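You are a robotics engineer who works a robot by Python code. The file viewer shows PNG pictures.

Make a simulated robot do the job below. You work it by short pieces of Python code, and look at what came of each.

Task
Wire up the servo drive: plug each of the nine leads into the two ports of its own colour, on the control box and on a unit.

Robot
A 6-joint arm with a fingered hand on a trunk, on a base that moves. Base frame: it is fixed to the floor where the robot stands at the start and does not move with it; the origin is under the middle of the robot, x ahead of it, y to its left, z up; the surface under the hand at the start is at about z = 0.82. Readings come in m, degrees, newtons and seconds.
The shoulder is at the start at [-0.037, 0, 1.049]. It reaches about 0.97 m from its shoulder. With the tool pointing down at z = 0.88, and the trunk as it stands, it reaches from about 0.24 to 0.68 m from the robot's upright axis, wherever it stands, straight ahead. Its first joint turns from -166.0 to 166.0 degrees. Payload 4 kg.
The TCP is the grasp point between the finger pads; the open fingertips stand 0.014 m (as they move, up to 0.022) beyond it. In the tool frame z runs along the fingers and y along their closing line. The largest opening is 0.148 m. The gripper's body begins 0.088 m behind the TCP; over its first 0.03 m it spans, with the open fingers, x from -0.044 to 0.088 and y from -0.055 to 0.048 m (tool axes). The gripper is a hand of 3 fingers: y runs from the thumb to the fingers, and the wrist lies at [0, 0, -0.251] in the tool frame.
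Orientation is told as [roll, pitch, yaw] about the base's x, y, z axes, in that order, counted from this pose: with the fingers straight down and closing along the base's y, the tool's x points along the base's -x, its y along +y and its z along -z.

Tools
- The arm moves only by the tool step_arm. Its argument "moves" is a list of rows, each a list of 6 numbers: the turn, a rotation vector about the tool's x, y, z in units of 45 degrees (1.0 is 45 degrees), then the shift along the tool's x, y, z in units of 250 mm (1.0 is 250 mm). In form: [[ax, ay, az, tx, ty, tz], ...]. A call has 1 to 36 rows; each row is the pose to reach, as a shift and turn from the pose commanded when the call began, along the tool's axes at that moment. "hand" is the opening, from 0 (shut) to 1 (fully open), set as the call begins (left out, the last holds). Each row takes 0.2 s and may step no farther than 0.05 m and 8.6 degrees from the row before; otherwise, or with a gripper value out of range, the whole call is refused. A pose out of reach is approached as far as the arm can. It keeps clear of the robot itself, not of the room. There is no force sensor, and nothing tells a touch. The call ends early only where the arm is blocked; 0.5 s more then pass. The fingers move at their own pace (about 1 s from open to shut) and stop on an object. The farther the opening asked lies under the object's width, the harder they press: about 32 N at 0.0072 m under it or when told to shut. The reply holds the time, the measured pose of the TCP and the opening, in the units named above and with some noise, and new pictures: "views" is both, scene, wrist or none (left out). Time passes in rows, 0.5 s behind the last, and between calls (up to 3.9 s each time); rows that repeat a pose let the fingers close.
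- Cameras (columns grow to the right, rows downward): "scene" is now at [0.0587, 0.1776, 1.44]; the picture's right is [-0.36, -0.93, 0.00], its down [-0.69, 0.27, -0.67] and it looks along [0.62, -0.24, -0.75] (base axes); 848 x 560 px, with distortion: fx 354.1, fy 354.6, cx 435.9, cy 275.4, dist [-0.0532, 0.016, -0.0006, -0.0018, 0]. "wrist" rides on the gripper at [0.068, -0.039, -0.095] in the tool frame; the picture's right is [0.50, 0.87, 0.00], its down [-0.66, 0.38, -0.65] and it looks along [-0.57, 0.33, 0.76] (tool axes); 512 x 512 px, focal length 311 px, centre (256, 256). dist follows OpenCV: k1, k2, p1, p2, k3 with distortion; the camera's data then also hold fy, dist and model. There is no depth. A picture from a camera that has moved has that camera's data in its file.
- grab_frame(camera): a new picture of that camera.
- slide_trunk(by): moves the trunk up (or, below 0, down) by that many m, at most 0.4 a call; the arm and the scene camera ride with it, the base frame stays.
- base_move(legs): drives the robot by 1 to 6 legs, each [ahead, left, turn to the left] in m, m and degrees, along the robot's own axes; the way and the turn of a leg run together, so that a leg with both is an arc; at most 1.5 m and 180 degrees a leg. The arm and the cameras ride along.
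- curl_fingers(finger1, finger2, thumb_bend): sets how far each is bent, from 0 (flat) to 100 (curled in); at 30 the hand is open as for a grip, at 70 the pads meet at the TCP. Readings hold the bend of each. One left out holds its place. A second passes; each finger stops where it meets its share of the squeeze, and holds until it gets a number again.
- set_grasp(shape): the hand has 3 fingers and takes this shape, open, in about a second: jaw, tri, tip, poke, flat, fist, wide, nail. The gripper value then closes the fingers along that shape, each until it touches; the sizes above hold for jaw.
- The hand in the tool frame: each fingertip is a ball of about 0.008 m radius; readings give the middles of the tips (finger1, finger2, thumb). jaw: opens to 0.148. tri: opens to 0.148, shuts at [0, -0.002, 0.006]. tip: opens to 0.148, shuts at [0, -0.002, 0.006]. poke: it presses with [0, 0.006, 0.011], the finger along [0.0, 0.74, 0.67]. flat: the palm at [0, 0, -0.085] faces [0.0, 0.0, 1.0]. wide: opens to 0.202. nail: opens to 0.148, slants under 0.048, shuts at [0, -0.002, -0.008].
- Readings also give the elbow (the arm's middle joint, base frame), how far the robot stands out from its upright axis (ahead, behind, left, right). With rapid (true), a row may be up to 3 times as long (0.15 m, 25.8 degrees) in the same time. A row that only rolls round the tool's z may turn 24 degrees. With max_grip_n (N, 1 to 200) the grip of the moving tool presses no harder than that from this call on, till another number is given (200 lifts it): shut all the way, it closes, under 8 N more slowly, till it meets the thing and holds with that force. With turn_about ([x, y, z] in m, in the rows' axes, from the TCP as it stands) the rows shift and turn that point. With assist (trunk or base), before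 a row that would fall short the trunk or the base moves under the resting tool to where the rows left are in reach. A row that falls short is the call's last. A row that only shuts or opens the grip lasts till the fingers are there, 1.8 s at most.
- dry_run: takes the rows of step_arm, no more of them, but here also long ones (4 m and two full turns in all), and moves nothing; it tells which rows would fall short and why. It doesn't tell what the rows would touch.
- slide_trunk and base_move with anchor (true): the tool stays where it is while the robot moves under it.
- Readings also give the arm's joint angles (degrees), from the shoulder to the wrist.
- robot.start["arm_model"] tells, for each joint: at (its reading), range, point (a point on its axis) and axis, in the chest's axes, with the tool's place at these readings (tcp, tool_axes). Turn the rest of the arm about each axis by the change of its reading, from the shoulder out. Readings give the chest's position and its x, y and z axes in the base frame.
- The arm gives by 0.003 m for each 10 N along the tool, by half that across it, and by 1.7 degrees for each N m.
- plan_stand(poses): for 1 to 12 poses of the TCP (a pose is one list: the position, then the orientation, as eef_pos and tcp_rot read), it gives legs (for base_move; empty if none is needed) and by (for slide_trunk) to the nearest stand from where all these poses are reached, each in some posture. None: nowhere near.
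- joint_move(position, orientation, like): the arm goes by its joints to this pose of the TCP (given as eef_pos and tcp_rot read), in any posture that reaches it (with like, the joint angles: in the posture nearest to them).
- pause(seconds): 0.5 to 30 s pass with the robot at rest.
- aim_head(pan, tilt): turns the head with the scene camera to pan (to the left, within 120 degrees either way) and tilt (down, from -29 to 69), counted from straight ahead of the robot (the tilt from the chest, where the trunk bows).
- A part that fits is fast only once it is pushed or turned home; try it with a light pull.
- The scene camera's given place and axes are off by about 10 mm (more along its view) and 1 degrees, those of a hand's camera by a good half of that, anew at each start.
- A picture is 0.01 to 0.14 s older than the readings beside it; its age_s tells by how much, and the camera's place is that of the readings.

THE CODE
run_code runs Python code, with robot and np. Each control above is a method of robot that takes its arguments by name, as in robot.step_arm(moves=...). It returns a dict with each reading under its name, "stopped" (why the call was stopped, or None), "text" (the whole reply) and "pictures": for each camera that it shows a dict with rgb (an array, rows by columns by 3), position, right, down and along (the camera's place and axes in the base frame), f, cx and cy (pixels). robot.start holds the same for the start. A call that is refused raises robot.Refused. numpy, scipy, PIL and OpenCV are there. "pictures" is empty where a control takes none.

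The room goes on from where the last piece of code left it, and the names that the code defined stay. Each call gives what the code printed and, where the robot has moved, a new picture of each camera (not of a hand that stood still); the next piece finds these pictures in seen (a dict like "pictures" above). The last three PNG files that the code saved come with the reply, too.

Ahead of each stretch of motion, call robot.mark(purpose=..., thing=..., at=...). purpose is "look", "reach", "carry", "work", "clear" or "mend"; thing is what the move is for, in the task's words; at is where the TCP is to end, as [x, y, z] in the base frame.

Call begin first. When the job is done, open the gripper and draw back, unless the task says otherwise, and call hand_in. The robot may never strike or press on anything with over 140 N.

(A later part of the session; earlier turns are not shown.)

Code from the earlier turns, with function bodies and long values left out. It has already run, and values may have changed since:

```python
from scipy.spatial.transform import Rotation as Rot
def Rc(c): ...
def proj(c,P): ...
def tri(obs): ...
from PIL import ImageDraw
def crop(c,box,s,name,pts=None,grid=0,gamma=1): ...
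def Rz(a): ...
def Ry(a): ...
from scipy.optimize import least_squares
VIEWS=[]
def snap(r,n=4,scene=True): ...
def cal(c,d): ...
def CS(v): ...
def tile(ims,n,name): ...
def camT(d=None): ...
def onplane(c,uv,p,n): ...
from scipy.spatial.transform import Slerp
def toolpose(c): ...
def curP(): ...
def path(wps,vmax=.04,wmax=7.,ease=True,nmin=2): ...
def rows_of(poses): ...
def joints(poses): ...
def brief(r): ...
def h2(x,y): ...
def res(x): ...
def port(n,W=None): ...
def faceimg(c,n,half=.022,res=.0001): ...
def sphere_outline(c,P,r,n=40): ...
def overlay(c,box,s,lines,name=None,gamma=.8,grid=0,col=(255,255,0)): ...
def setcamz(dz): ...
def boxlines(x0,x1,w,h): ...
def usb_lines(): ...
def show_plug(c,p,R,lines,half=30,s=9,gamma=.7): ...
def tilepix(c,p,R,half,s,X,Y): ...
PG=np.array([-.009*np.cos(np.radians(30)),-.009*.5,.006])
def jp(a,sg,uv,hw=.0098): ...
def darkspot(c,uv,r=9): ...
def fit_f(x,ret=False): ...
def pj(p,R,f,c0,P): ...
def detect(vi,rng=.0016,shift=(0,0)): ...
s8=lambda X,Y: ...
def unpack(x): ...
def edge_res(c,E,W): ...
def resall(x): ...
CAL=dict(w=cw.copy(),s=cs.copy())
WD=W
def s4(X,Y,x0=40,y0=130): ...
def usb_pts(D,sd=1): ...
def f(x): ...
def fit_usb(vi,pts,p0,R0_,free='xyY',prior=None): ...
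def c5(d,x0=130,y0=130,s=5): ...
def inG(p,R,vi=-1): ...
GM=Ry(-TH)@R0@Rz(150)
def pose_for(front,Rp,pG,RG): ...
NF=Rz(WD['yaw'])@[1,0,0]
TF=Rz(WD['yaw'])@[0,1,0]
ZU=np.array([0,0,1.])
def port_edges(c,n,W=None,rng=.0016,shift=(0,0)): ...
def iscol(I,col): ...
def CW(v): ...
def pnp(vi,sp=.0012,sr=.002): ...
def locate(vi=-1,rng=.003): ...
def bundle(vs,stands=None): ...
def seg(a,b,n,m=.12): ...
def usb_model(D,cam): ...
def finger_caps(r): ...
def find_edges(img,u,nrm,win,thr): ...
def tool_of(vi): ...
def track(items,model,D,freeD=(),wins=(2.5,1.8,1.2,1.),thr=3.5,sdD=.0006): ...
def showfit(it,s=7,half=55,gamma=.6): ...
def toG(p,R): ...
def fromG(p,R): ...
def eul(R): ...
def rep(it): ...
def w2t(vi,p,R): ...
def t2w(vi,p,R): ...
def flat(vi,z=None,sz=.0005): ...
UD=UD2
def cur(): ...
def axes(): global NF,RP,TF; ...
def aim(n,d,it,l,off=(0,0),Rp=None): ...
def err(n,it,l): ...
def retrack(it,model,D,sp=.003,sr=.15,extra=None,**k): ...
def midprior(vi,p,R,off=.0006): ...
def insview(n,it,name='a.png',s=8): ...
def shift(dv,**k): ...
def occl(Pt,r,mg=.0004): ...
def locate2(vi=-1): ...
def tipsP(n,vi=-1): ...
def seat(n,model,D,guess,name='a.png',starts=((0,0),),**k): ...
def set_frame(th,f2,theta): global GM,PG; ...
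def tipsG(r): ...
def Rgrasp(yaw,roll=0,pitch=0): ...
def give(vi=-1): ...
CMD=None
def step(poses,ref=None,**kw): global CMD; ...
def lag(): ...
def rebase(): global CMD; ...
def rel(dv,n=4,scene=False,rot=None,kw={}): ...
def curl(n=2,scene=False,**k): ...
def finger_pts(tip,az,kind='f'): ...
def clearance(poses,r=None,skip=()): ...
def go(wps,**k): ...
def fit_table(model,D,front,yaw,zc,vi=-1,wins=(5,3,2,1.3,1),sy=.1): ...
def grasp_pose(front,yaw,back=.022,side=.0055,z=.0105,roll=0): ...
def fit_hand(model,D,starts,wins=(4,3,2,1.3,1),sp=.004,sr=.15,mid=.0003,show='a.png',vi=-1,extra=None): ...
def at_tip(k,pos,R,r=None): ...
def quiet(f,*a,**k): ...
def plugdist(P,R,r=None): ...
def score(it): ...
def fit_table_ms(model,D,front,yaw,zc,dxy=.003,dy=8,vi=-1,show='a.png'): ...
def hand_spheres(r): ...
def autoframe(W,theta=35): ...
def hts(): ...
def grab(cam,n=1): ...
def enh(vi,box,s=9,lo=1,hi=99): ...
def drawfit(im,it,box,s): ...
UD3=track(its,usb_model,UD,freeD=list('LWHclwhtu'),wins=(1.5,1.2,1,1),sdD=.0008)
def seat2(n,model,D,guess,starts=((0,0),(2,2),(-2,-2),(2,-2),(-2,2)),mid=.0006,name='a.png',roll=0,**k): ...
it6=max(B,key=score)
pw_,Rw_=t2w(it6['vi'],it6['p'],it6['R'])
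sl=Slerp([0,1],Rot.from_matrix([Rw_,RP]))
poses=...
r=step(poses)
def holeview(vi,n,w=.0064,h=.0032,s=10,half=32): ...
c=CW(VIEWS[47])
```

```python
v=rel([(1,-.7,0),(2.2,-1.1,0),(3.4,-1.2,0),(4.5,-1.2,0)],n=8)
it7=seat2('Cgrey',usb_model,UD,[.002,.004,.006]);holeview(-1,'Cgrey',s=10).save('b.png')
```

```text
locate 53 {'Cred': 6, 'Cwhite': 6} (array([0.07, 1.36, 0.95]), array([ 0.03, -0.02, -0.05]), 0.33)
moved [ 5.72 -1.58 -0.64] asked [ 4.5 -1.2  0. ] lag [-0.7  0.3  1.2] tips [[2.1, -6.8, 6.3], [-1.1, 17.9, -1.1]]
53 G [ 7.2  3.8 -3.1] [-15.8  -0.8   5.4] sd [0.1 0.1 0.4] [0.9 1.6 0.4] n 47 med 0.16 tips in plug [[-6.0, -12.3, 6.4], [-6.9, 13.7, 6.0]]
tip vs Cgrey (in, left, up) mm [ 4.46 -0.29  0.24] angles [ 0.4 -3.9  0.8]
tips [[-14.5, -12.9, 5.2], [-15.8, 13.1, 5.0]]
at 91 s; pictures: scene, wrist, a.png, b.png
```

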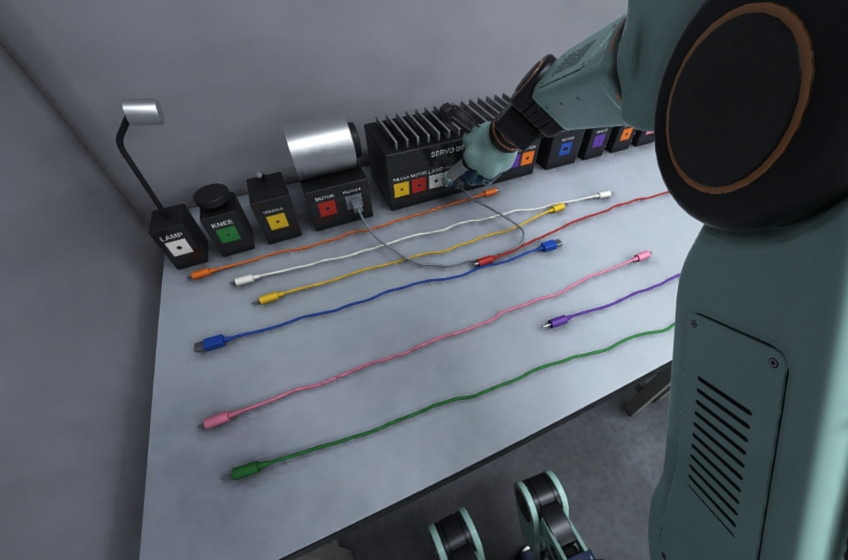

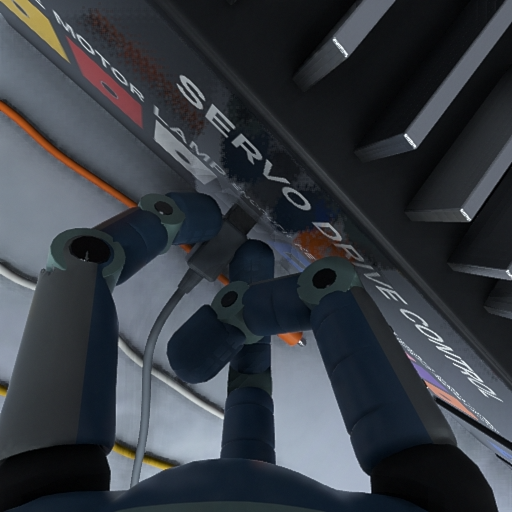

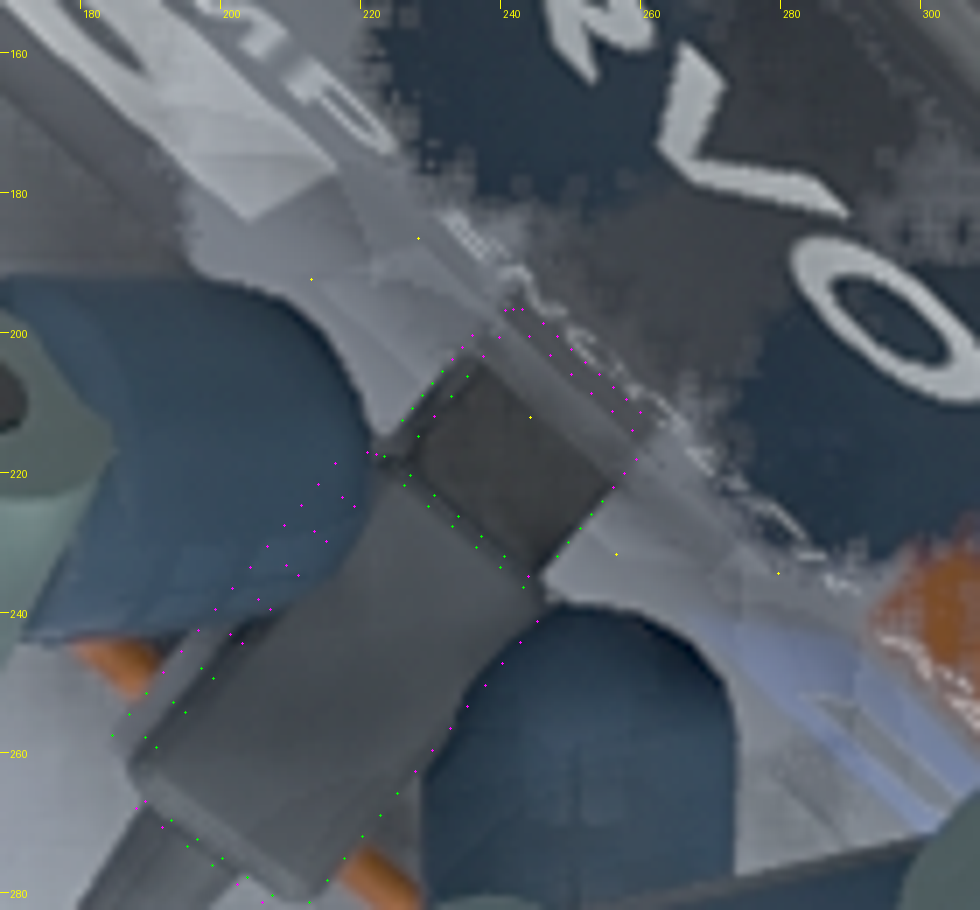

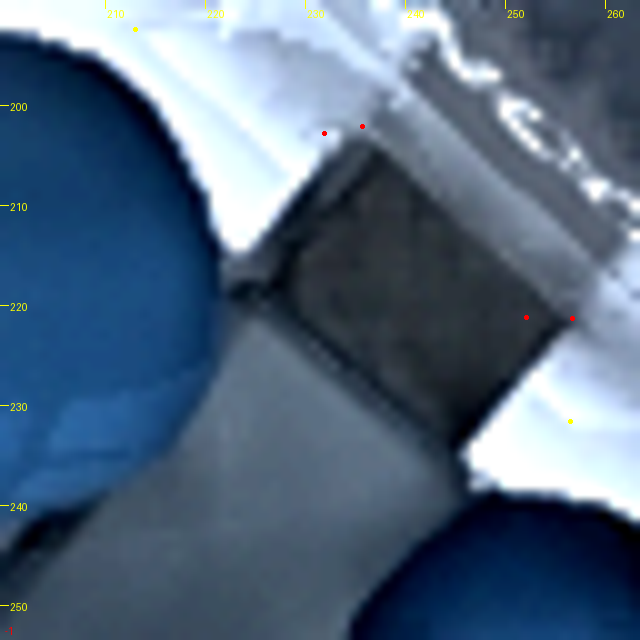

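```python
robot.mark(purpose='mend',thing='grey plug (let go, regrip behind its shoulders)',at=list(np.round(cur()[0]-NF*.05+[0,0,.04],3)))
v=curl(finger2=62,n=4)
it8=seat2('Cgrey',usb_model,UD,[.002,.004],mid=.02);holeview(-1,'Cgrey',s=10).save('b.png')
```

```text
locate 54 {'Cred': 6, 'Cwhite': 6} (array([0.95, 0.48, 1.07]), array([ 0.03, -0.01, -0.02]), 0.33)
bend [100.0, 63.0, 36.0] tips [[-5.0, -22.1, -0.7], [-1.5, 18.7, -1.2]] lag [0.4 0.5 0.1]
54 G [ 5.9  3.7 -0.8] [-17.1   5.9   6.2] sd [0.2 0.1 0.4] [0.8 2.  0.5] n 62 med 0.15 tips in plug [[-13.5, -23.0, -8.5], [-5.6, 15.3, 3.6]]
tip vs Cgrey (in, left, up) mm [ 4.16 -0.17 -0.02] angles [-1.1  2.2  3.4]
tips [[-21.1, -24.9, -7.0], [-15.0, 14.0, 4.0]]
at 92 s; pictures: scene, wrist, a.png, b.png
```

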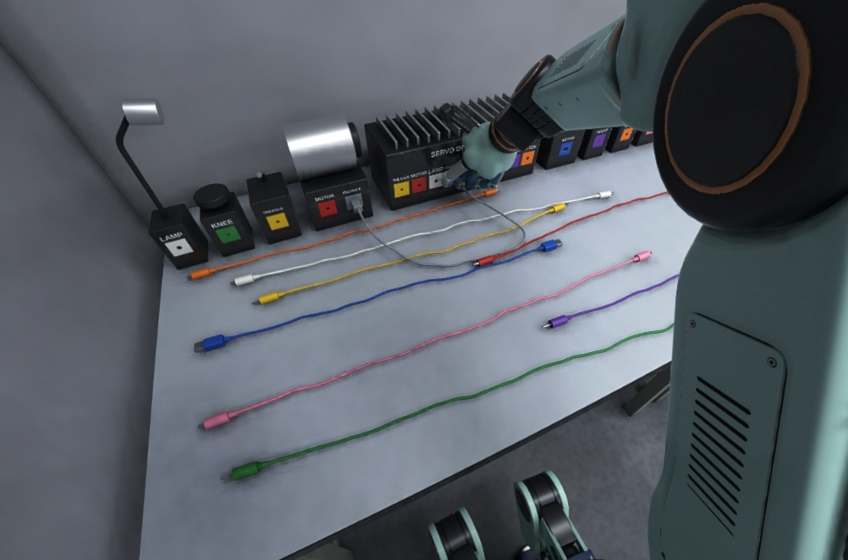

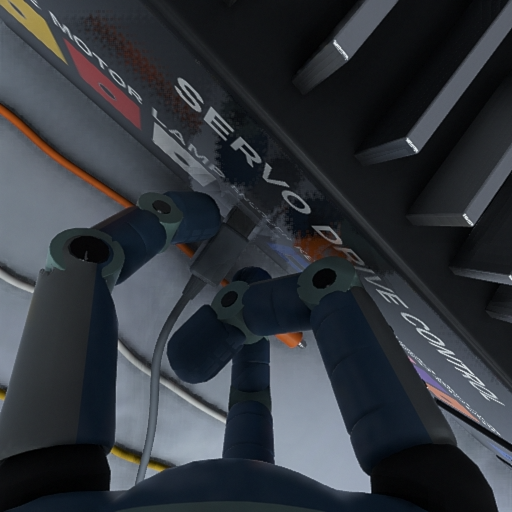

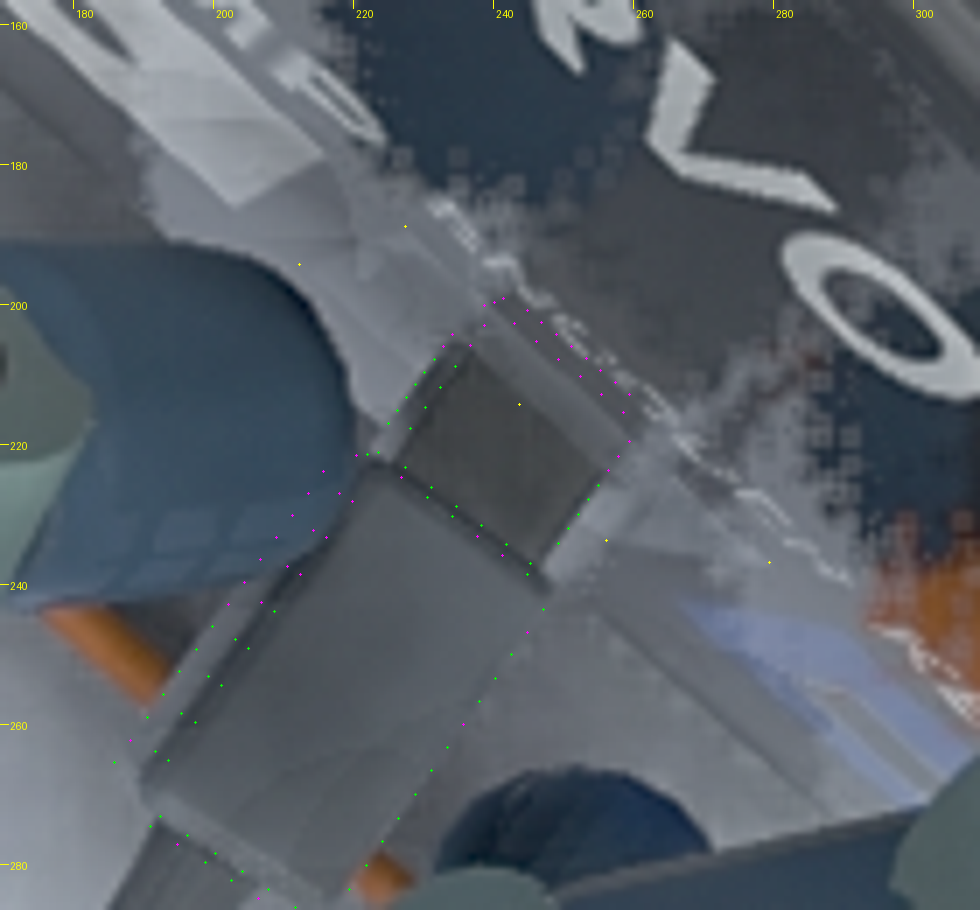

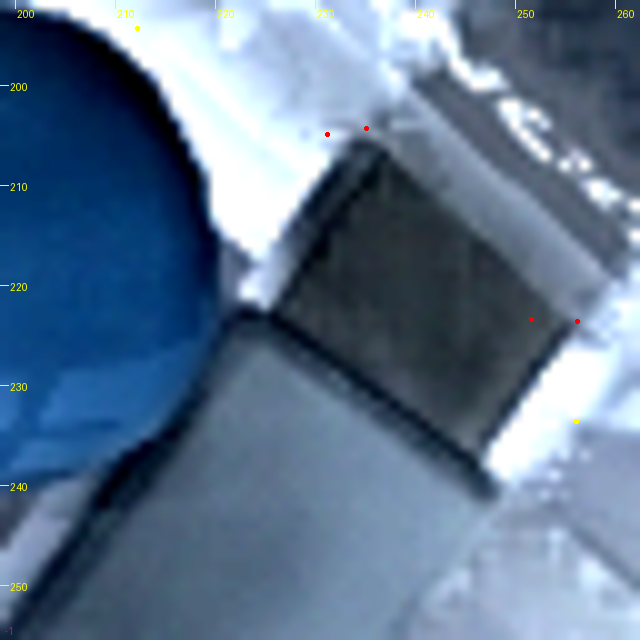

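```python
P,R=curP();rebase();Rn=Rgrasp(WD['yaw'],0,0);Ps=port('Cgrey')-NF*.072+ZU*.052
r=step(path([(P+TF*.002+ZU*.006-NF*.002,R),(P+TF*.002+ZU*.028-NF*.016,R),(Ps,Rn)],vmax=.025),ref=CMD)
r=step([(Ps,Rn)],ref=CMD,hand=.03);print(r['clock'],r['bend'],r['fingertips'])
v=snap(r,2,False)
r=robot.pause(seconds=.5);print(r['clock'],r['bend'],r['fingertips'])
```

```text
97.5 [71.0, 71.0, 68.0] [[0.0059, 0.0022, 0.0048], [-0.0049, 0.002, 0.0037], [-0.0001, -0.0078, 0.0036]]
98.0 [69.0, 69.0, 69.0] [[0.0082, 0.0054, 0.0055], [-0.0094, 0.0059, 0.0062], [-0.0005, -0.0098, 0.006]]
at 98 s; pictures: scene, wrist
```

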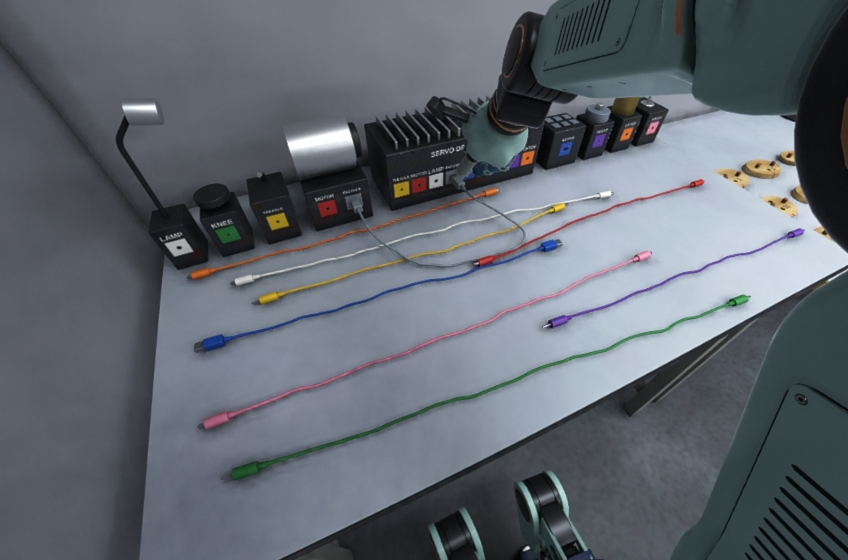

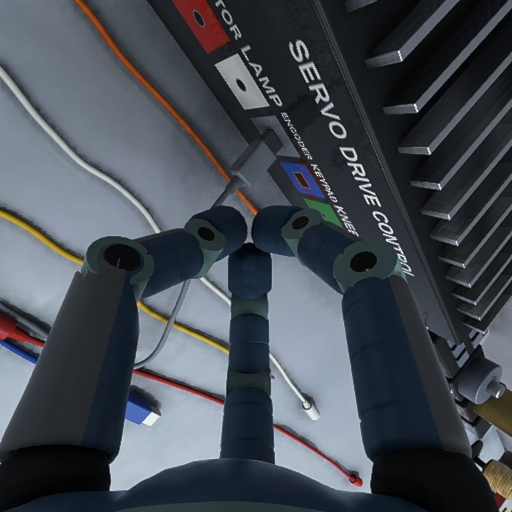

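```python
r=robot.curl_fingers(finger1=100,finger2=61);print(r['clock'],r['bend'],r['fingertips']);v=snap(r,4,True);locate()
```

```text
99.2 [90.0, 61.0, 69.0] [[-0.0175, -0.0105, -0.0242], [-0.021, 0.0125, 0.0059], [-0.0005, -0.0098, 0.006]]
locate 56 {'Cblue': 8, 'Cgreen': 6, 'Cgrey': 6, 'Cpink': 4, 'Cpurple': 2, 'Cred': 6, 'Cwhite': 8} (array([ 0.07,  0.41, -0.05]), array([0.02, 0.07, 0.04]), 0.16)
at 99 s; pictures: scene, wrist
```

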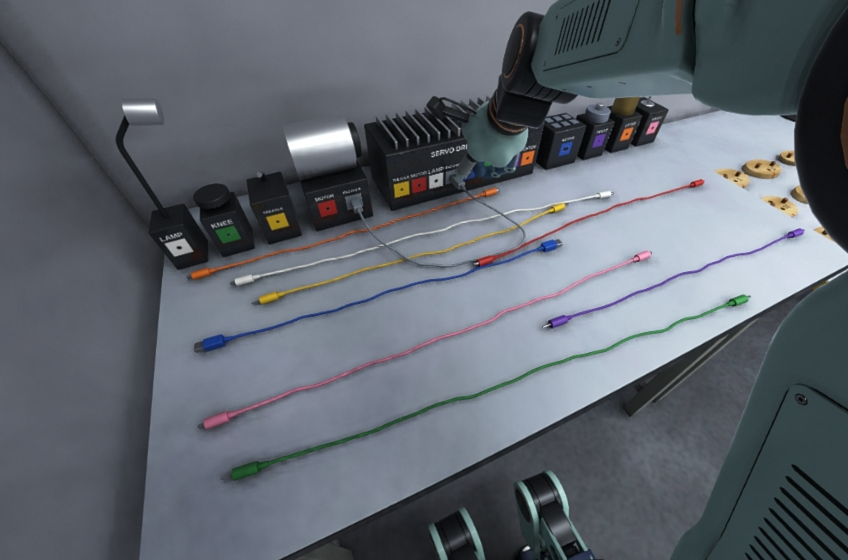

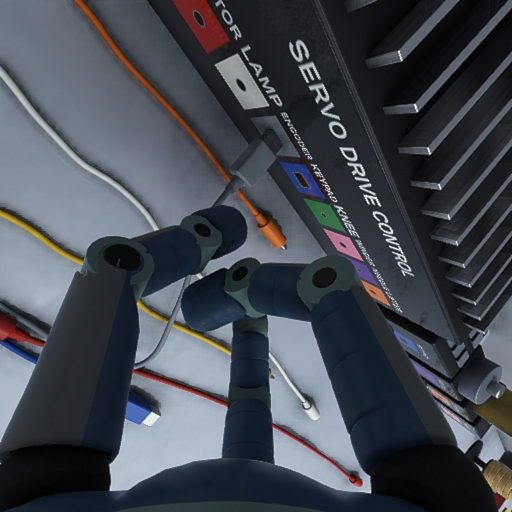

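```python
set_frame([-.0005,-.0098,.006],[-.0128,.0074,.0055],35);print(PG,GM)
ROPEN=dict(fingertips=[[-0.0177,-0.0094,-0.0459],[-0.021,0.0125,0.0059],[-.0005,-.0098,.006]]);print(tipsG(ROPEN))
C,rad,nm=hand_spheres(ROPEN);print([(n,*(np.round((c-PG)@GM.T*1000)).astype(int).tolist(),round(r_*1000)) for c,r_,n in zip(C,rad,nm)])
VIEWS[-1]['w']=grab('wrist',16)
it8=seat2('Cgrey',usb_model,UD,[.003,.005],mid=1,starts=((0,0),(3,3),(3,-3),(0,-6),(5,-8)))
box=(215,115,300,205);drawfit(enh(-1,box),it8,box,10).save('b.png')
s=grab('scene',16);crop(s,(430,150,500,215),12,'c.png',gamma=.7,pts=proj(cal(s,CAL['s']),[port('Cgrey')-NF*d for d in(0,.0086,.035,.046)]))
```

```text
[-0.0067 -0.0012  0.0057] [[ 0.6584  0.4875  0.5734]
 [ 0.5815 -0.8132  0.0236]
 [ 0.4778  0.3179 -0.8189]]
[[-40.9  -1.   34.4]
 [ -2.7 -19.5  -2.6]
 [  0.   10.6   0. ]]
[('th', 0, 11, 0, 8), ('th', -8, 18, 3, 10), ('th', -16, 25, 6, 10), ('th', -30, 31, 17, 10), ('th', -44, 38, 28, 12), ('th', -57, 35, 49, 11), ('f', -3, -19, -3, 8), ('f', -9, -28, 1, 10), ('f', -16, -36, 4, 10), ('f', -27, -40, 16, 10), ('f', -39, -45, 29, 12), ('f', -51, -40, 51, 11), ('tuck', 4, 5, 59, 12), ('tuck', -15, 2, 38, 10), ('tuck', -41, 0, 34, 9), ('tuck', -8, 5, 82, 11), ('palm', -28, 4, 112, 16), ('palm', -69, -32, 83, 16), ('palm', -74, 30, 80, 16), ('palm', -70, 0, 111, 44), ('palm', -93, -1, 143, 42), ('palm', -113, -2, 172, 45), ('wrist', -142, -3, 214, 62), ('cam', -31, 75, 114, 21), ('cam', -53, 63, 136, 14)]
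56 G [ 58.5  11.  -52. ] [-3.8  5.6 10.8] sd [0.4 0.2 0.5] [0.8 1.4 0.6] n 79 med 0.23 tips in plug [[-70.3, -21.3, 41.4], [-62.3, 7.4, 46.7]]
tip vs Cgrey (in, left, up) mm [ 3.01 -0.15 -0.31] angles [-1.   5.   1.1]
tips [[-75.7, -22.3, 48.5], [-67.9, 6.7, 52.6]]
at 99 s; pictures: a.png, b.png, c.png
```

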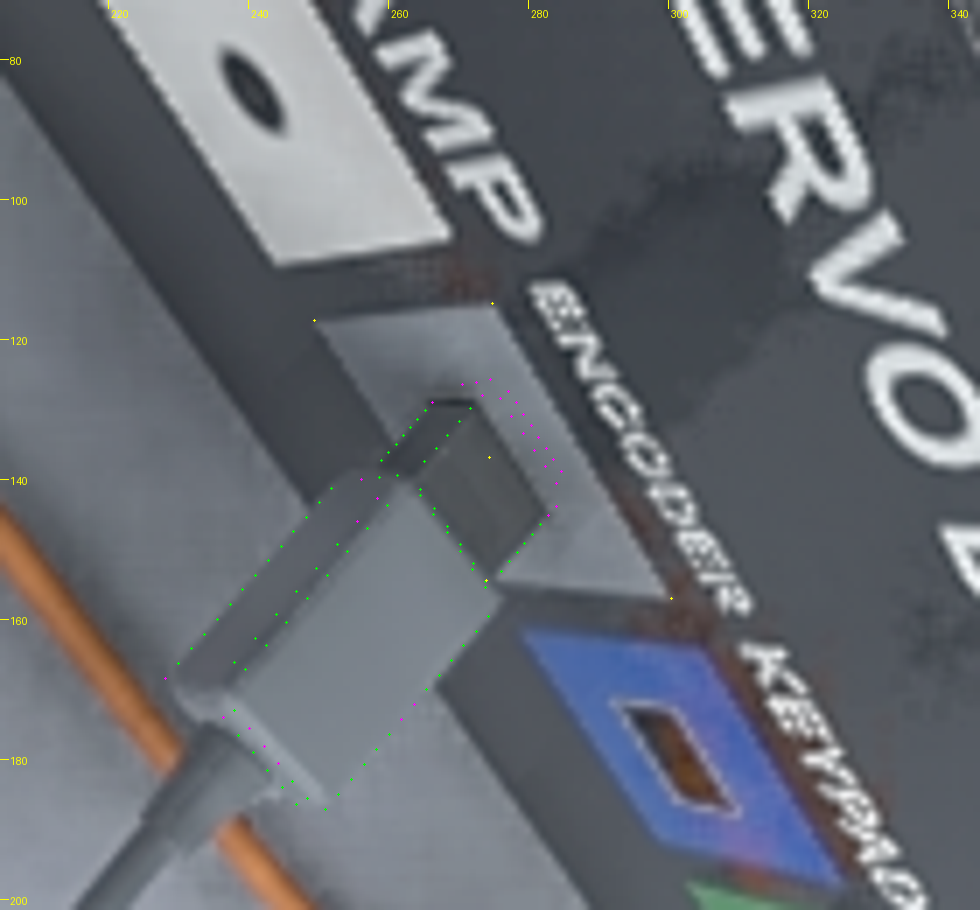

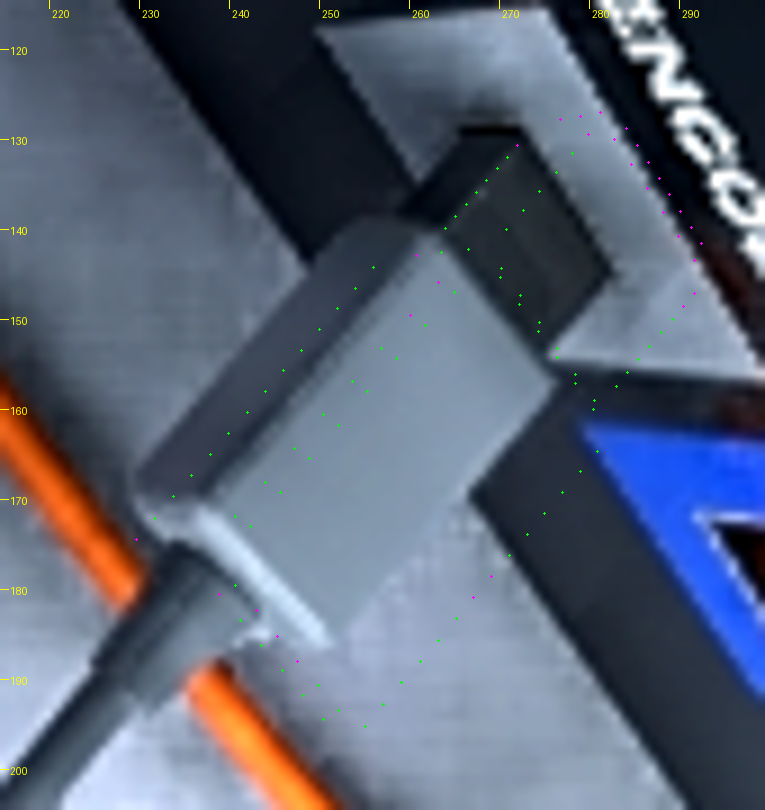

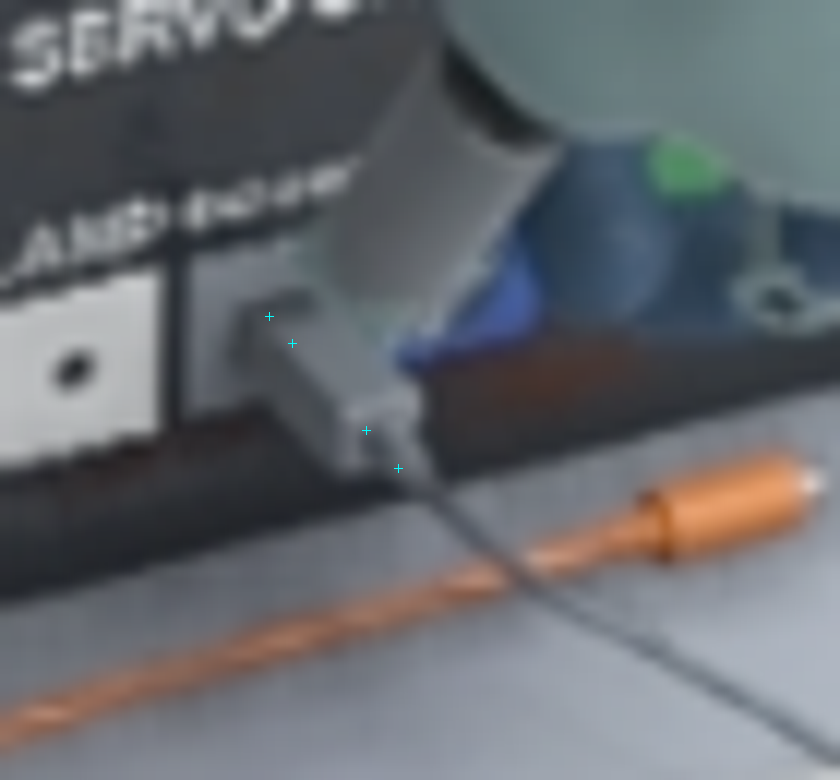

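```python
cs=cal(s,CAL['s']);off=proj(cs,port('Cwhite'))-np.array([430+73/12-.5,150+370/12-.5]);print(off)
Pe,e=tri([(CW(VIEWS[-1]),np.array([227.5,190.])),(cs,np.array([430+412/12-.5,150+478/12-.5])+off)]);print((Pe-port('Cgrey'))@RP*1000,e)
pw_,Rw_=t2w(it8['vi'],it8['p'],it8['R']);print((pw_-Rw_[:,0]*.0374-port('Cgrey'))@RP*1000)
```

```text
[-0.0366 -0.3605]
[-43.0732  -3.8444  -4.0091] [array([0.1, 0.2]), array([-0.1,  0. ])]
[-46.9879  -1.1447   4.0389]
at 99 s; pictures: none, as the robot has not moved
```

```python
def trackW(vis,model,D,pw,Rw,prior=None,wins=(3,2,1.3,1),thr=3.,sv=.0003,freeD=(),sdD=.0006):
    """one world pose seen in several views; each view may be off by sv"""
    ct=camT();o=ct['position'];RC=Rc(ct);TP=[tool_of(v) for v in vis];D0=dict(D);D=dict(D);m=len(vis)
    imgs=[255*(VIEWS[v]['w']['rgb']/255.)**.7 for v in vis];dv=np.zeros((m,3))
    def pts(k,pw,Rw,d,D):
        tp,tR=TP[k];p=tR.T@(pw+d-tp);R=tR.T@Rw;P,T=model(D,R.T@(o-p));P=p+P@R.T;T=T@R.T
        u=pj(o,RC,ct['f'],256.,P);t=pj(o,RC,ct['f'],256.,P+T*1e-4)-u;t/=np.linalg.norm(t,axis=1)[:,None];return P,u,np.c_[t[:,1],-t[:,0]],p,R
    its=[dict(vi=v) for v in vis]
    for win in wins:
        for k,it in enumerate(its):
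            P,u,n,_,_=pts(k,pw,Rw,dv[k],D);off,mag=find_edges(imgs[k],u,n,win,thr);ok=~np.isnan(off)&~occl(P,VIEWS[it['vi']]['r'])&((u>3)&(u<508)).all(1)
            it.update(ok=ok,q=(u+n*np.nan_to_num(off)[:,None])[ok],n=n[ok],w=np.minimum(1,mag[ok]/12)**.5)
        def up(x):
            d=dict(D);d.update({k:D[k]+x[6+3*m+j] for j,k in enumerate(freeD)});return pw+x[:3],Rw@Rot.from_rotvec(x[3:6]).as_matrix(),dv+x[6:6+3*m].reshape(m,3),d
        def f(x):
            p,R,d,Dd=up(x);r=[d.ravel()/sv,x[:6],[(Dd[k]-D0[k])/sdD for k in freeD]]
            for k,it in enumerate(its):
                e=((pts(k,p,R,d[k],Dd)[1][it['ok']]-it['q'])*it['n']).sum(1)*it['w']/.35;it['e']=e*.35;r.append(np.sign(e)*np.sqrt(np.log1p(e*e))*.7)
            if prior: r.append(prior(p,R))
            return np.concatenate(r)
        s_=least_squares(f,np.zeros(6+3*m+len(freeD)),x_scale=[.001]*3+[.03]*3+[.001]*(3*m+len(freeD)),max_nfev=25);f(s_.x);pw,Rw,dv,D=up(s_.x)
    for k,it in enumerate(its): _,it['u'],_,it['p'],it['R']=pts(k,pw,Rw,dv[k],D)
    return pw,Rw,its,D
def inhole(n,s=.0005):
    def pr(p,R):
        t=((port(n)-p)@NF)/(R[:,0]@NF);return ((p+R[:,0]*t-port(n))@RP)[1:]/s
    return pr
for D_ in (UD,UD3):
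  for yw_,pt in[(1,5),(3,0),(5,-5)]:
    Rp=RP@Rz(yw_)@Ry(pt);p,R,its,_=trackW([54,56],usb_model,D_,port('Cgrey')-Rp[:,0]*.009,Rp,inhole('Cgrey'))
    print(((p-port('Cgrey'))@RP*1000).round(1),eul(RP.T@R),[round(score(i)) for i in its],'grip pt',((p-R[:,0]*.034-port('Cgrey'))@RP*1000).round(1))
```

```text
[-8.5 -0.8  0. ] [-0.6 -1.1  3.8] [45, 58] grip pt [-42.4  -3.   -0.6]
[-8.5 -0.8  0. ] [-0.6 -1.1  3.8] [45, 58] grip pt [-42.4  -3.   -0.6]
[-8.4 -0.9 -0.4] [-0.7 -3.2  4.3] [43, 60] grip pt [-42.2  -3.5  -2.3]
[-9.9 -0.7  0.7] [-4.3  7.7  1.3] [39, 55] grip pt [-43.6  -1.4   5.3]
[-8.8 -1.  -0.5] [-2.9 -1.1  4.1] [36, 55] grip pt [-42.7  -3.4  -1.1]
[-8.8 -1.  -0.5] [-2.9 -1.4  4.2] [36, 55] grip pt [-42.7  -3.5  -1.4]
at 99 s; pictures: none, as the robot has not moved
```

```python
def pp(n,v): return port(n)+RP@np.array(v)/1000
Rn=Rgrasp(WD['yaw']+2,0,0);rebase()
robot.mark(purpose='reach',thing='grey plug, by its strain relief',at=list(np.round(pp('Cgrey',(-44,-2,-1.7))-Rn@PG,3)))
v=go([(pp('Cgrey',(-48,-.5,16)),Rn),(pp('Cgrey',(-45,-1.5,-1.7)),Rn)],scene=False,vmax=.015,usecmd=False,n=8,kw=dict(max_grip_n=14))
p,R,its,_=trackW([56,57],usb_model,UD,pp('Cgrey',(-8.5,-.8,0)),RP@Rz(3.8)@Ry(-1),inhole('Cgrey'))
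print(((p-port('Cgrey'))@RP*1000).round(1),eul(RP.T@R),[round(score(i)) for i in its],'grip pt',((p-R[:,0]*.034-port('Cgrey'))@RP*1000).round(1),tipsP('Cgrey'))
insview('Cgrey',its[1])
```

```text
clearance mm: {}
7 rows; q min [12.  2. 96. 17. 30. 16.] max [13.  9. 98. 29. 33. 38.] end [13.  9. 97. 29. 30. 16.] err 0.0
locate 57 {'Cblue': 6, 'Cgrey': 6, 'Cred': 6, 'Cwhite': 8} (array([ 0.71,  0.41, -0.95]), array([0.03, 0.09, 0.01]), 0.25)
miss mm [-0.  -0.9 -0. ] deg [-0.1  0.3 -0.1] lag [-0.  -0.9 -0. ] tips [[-2.7, -19.5, -2.6], [-0.2, 12.2, -0.6]]
[-9.1 -0.5  0.2] [-0.4  0.5  2.8] [61, 53] grip pt [-43.   -2.1   0.5] [[-47.1 -22.   -4.3]
 [-45.7   9.8  -2.3]]
at 101 s; pictures: scene, wrist, a.png
```

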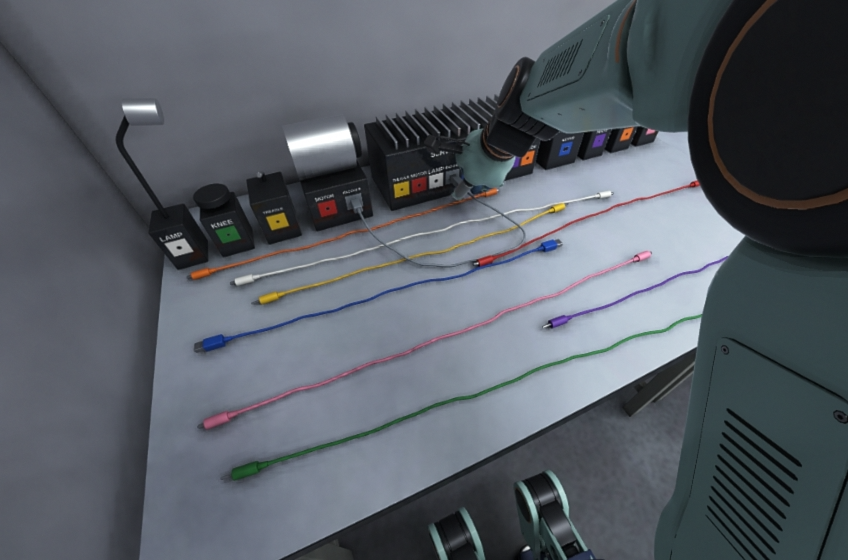

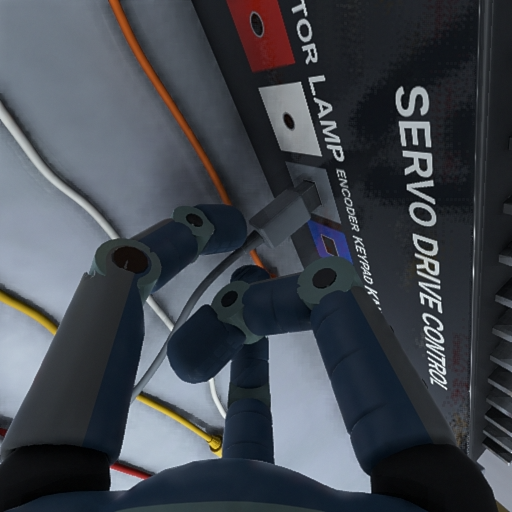

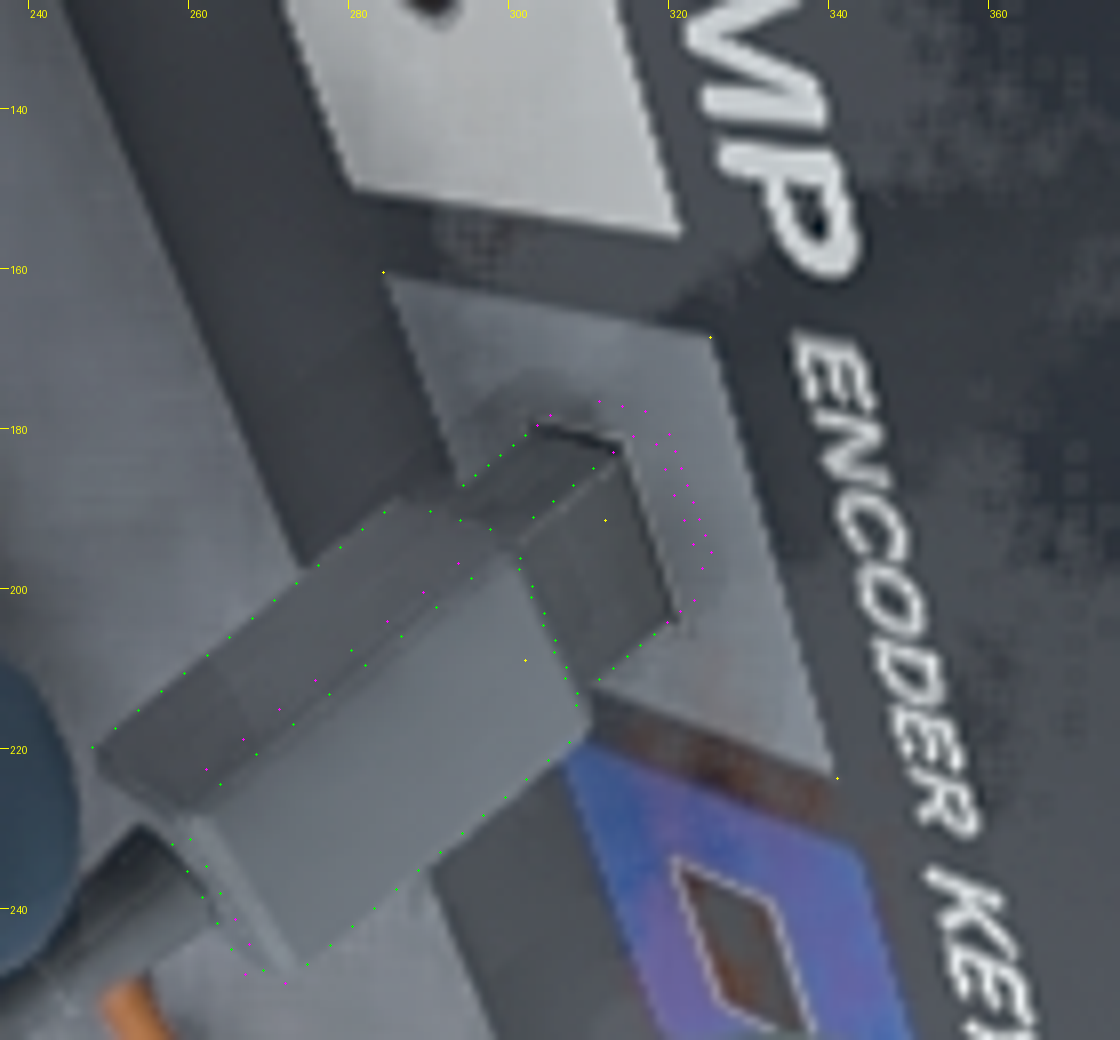

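```python
P,R=curP();r=step([(P+RP@[.001,-.0004,.0009],R),(P+RP@[.002,-.0008,.0016],R)])
v=curl(finger2=76,n=8)
it8=seat2('Cgrey',usb_model,UD,[.004],mid=.001)
crop(v['w'],(170,160,340,300),6,'b.png',gamma=.6)
```

```text
locate 58 {'Cblue': 6, 'Cgrey': 6, 'Cred': 6, 'Cwhite': 8} (array([ 0.13,  1.13, -0.88]), array([ 0.02, -0.01,  0.03]), 0.26)
bend [100.0, 71.0, 70.0] tips [[-0.5, -3.2, 4.3], [-0.2, 12.2, -0.6]] lag [-0.5 -1.1 -0.6]
58 G [34.6  2.7  0.9] [ 0.2  0.7 -4. ] sd [0.3 0.2 0.3] [0.7 0.8 0.5] n 80 med 0.24 tips in plug [[-34.7, -8.3, 3.1], [-35.4, 7.1, -1.9]]
tip vs Cgrey (in, left, up) mm [ 3.85  0.   -0.14] angles [ 0.   0.9 -2.1]
tips [[-43.8, -6.5, 3.6], [-44.1, 8.8, -1.3]]
at 103 s; pictures: scene, wrist, a.png, b.png
```

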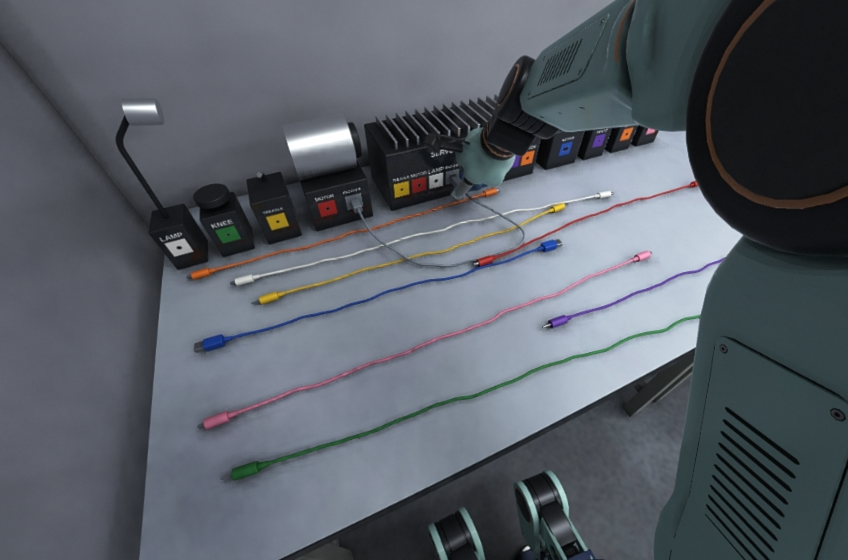

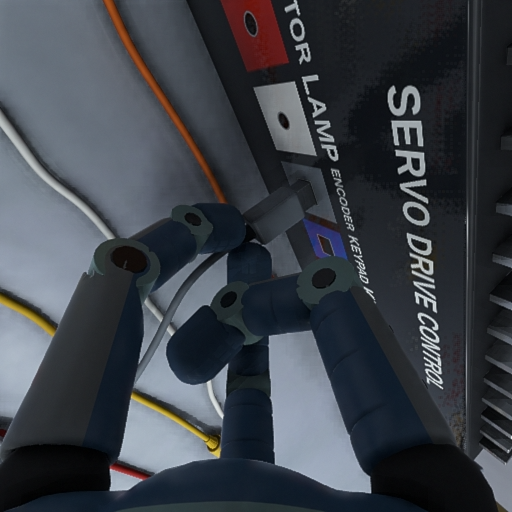

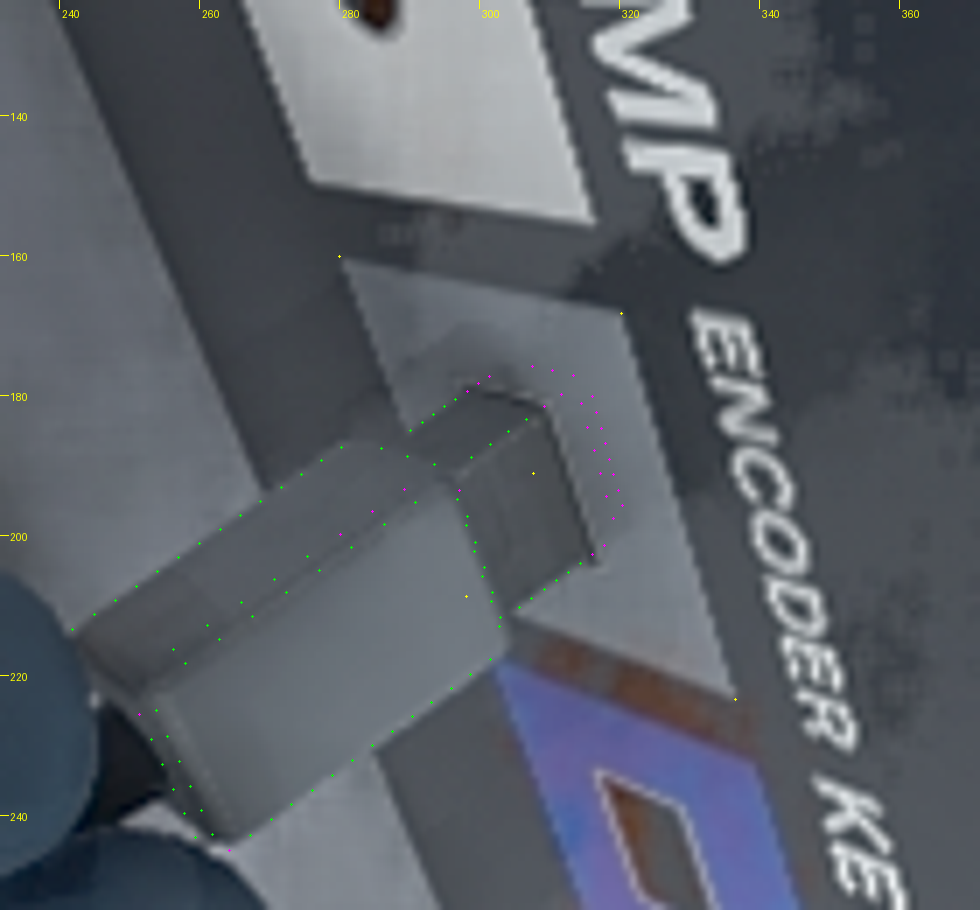

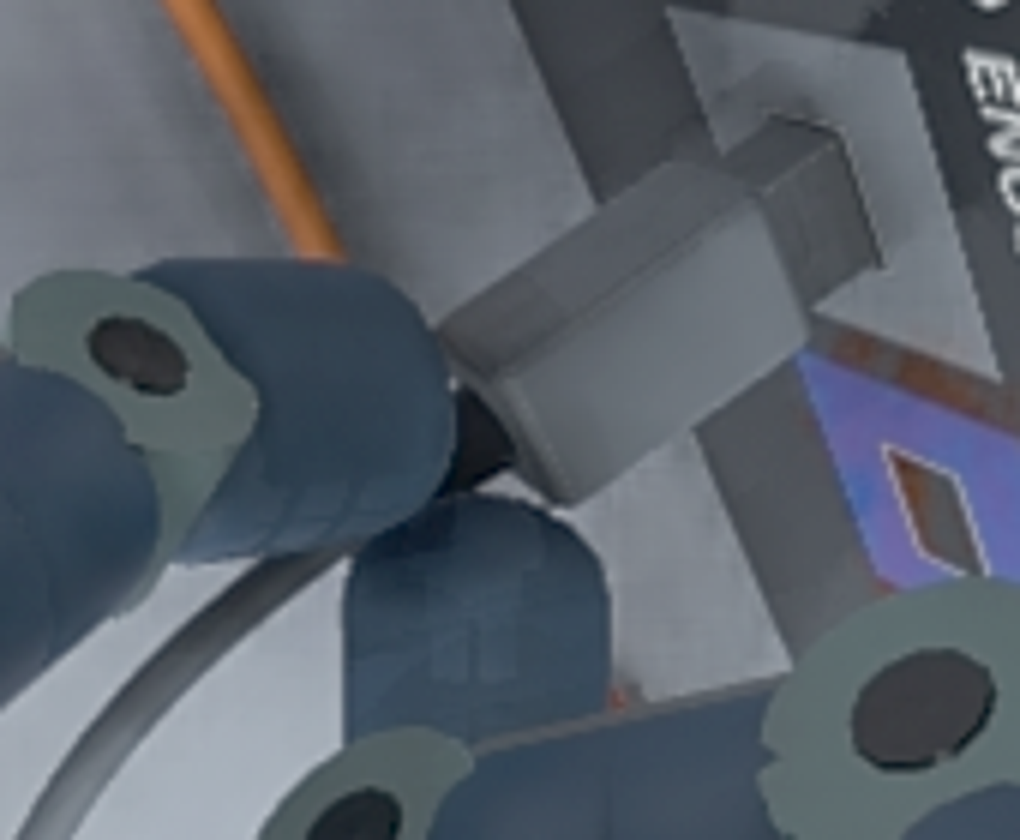

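```python
robot.mark(purpose='work',thing='grey plug, press home in the control box',at=list(np.round(cur()[0]+NF*.011,3)))
v=rel([(1,-.6,-.3),(2.8,-1,-.6),(4.8,-1,-.8),(6.6,-1,-.8),(8,-1,-.8)],n=8,kw=dict(max_grip_n=200))
it8=seat2('Cgrey',usb_model,UD,[.005,.007,.009],mid=.0015)
crop(v['w'],(170,160,340,300),6,'b.png',gamma=.6)
```

```text
locate 59 {'Cblue': 6, 'Cgrey': 6, 'Cred': 6, 'Cwhite': 8} (array([ 0.75, -0.23, -0.54]), array([ 0.03,  0.12, -0.04]), 0.28)
moved [ 4.14 -1.33  0.46] asked [ 8.  -1.  -0.8] lag [-4.3 -1.4  0.7] tips [[-1.8, -2.5, 3.5], [-1.1, 13.5, -0.2]]
59 G [32.   4.2  0.5] [ 6.2  0.1 -3.9] sd [0.3 0.3 0.3] [0.6 0.8 0.6] n 74 med 0.18 tips in plug [[-33.2, -8.6, 3.9], [-33.6, 6.9, -1.5]]
tip vs Cgrey (in, left, up) mm [ 5.28  0.13 -0.14] angles [ 6.   0.6 -1.9]
tips [[-41.0, -7.3, 3.3], [-40.9, 8.8, -0.4]]
at 104 s; pictures: scene, wrist, a.png, b.png
```

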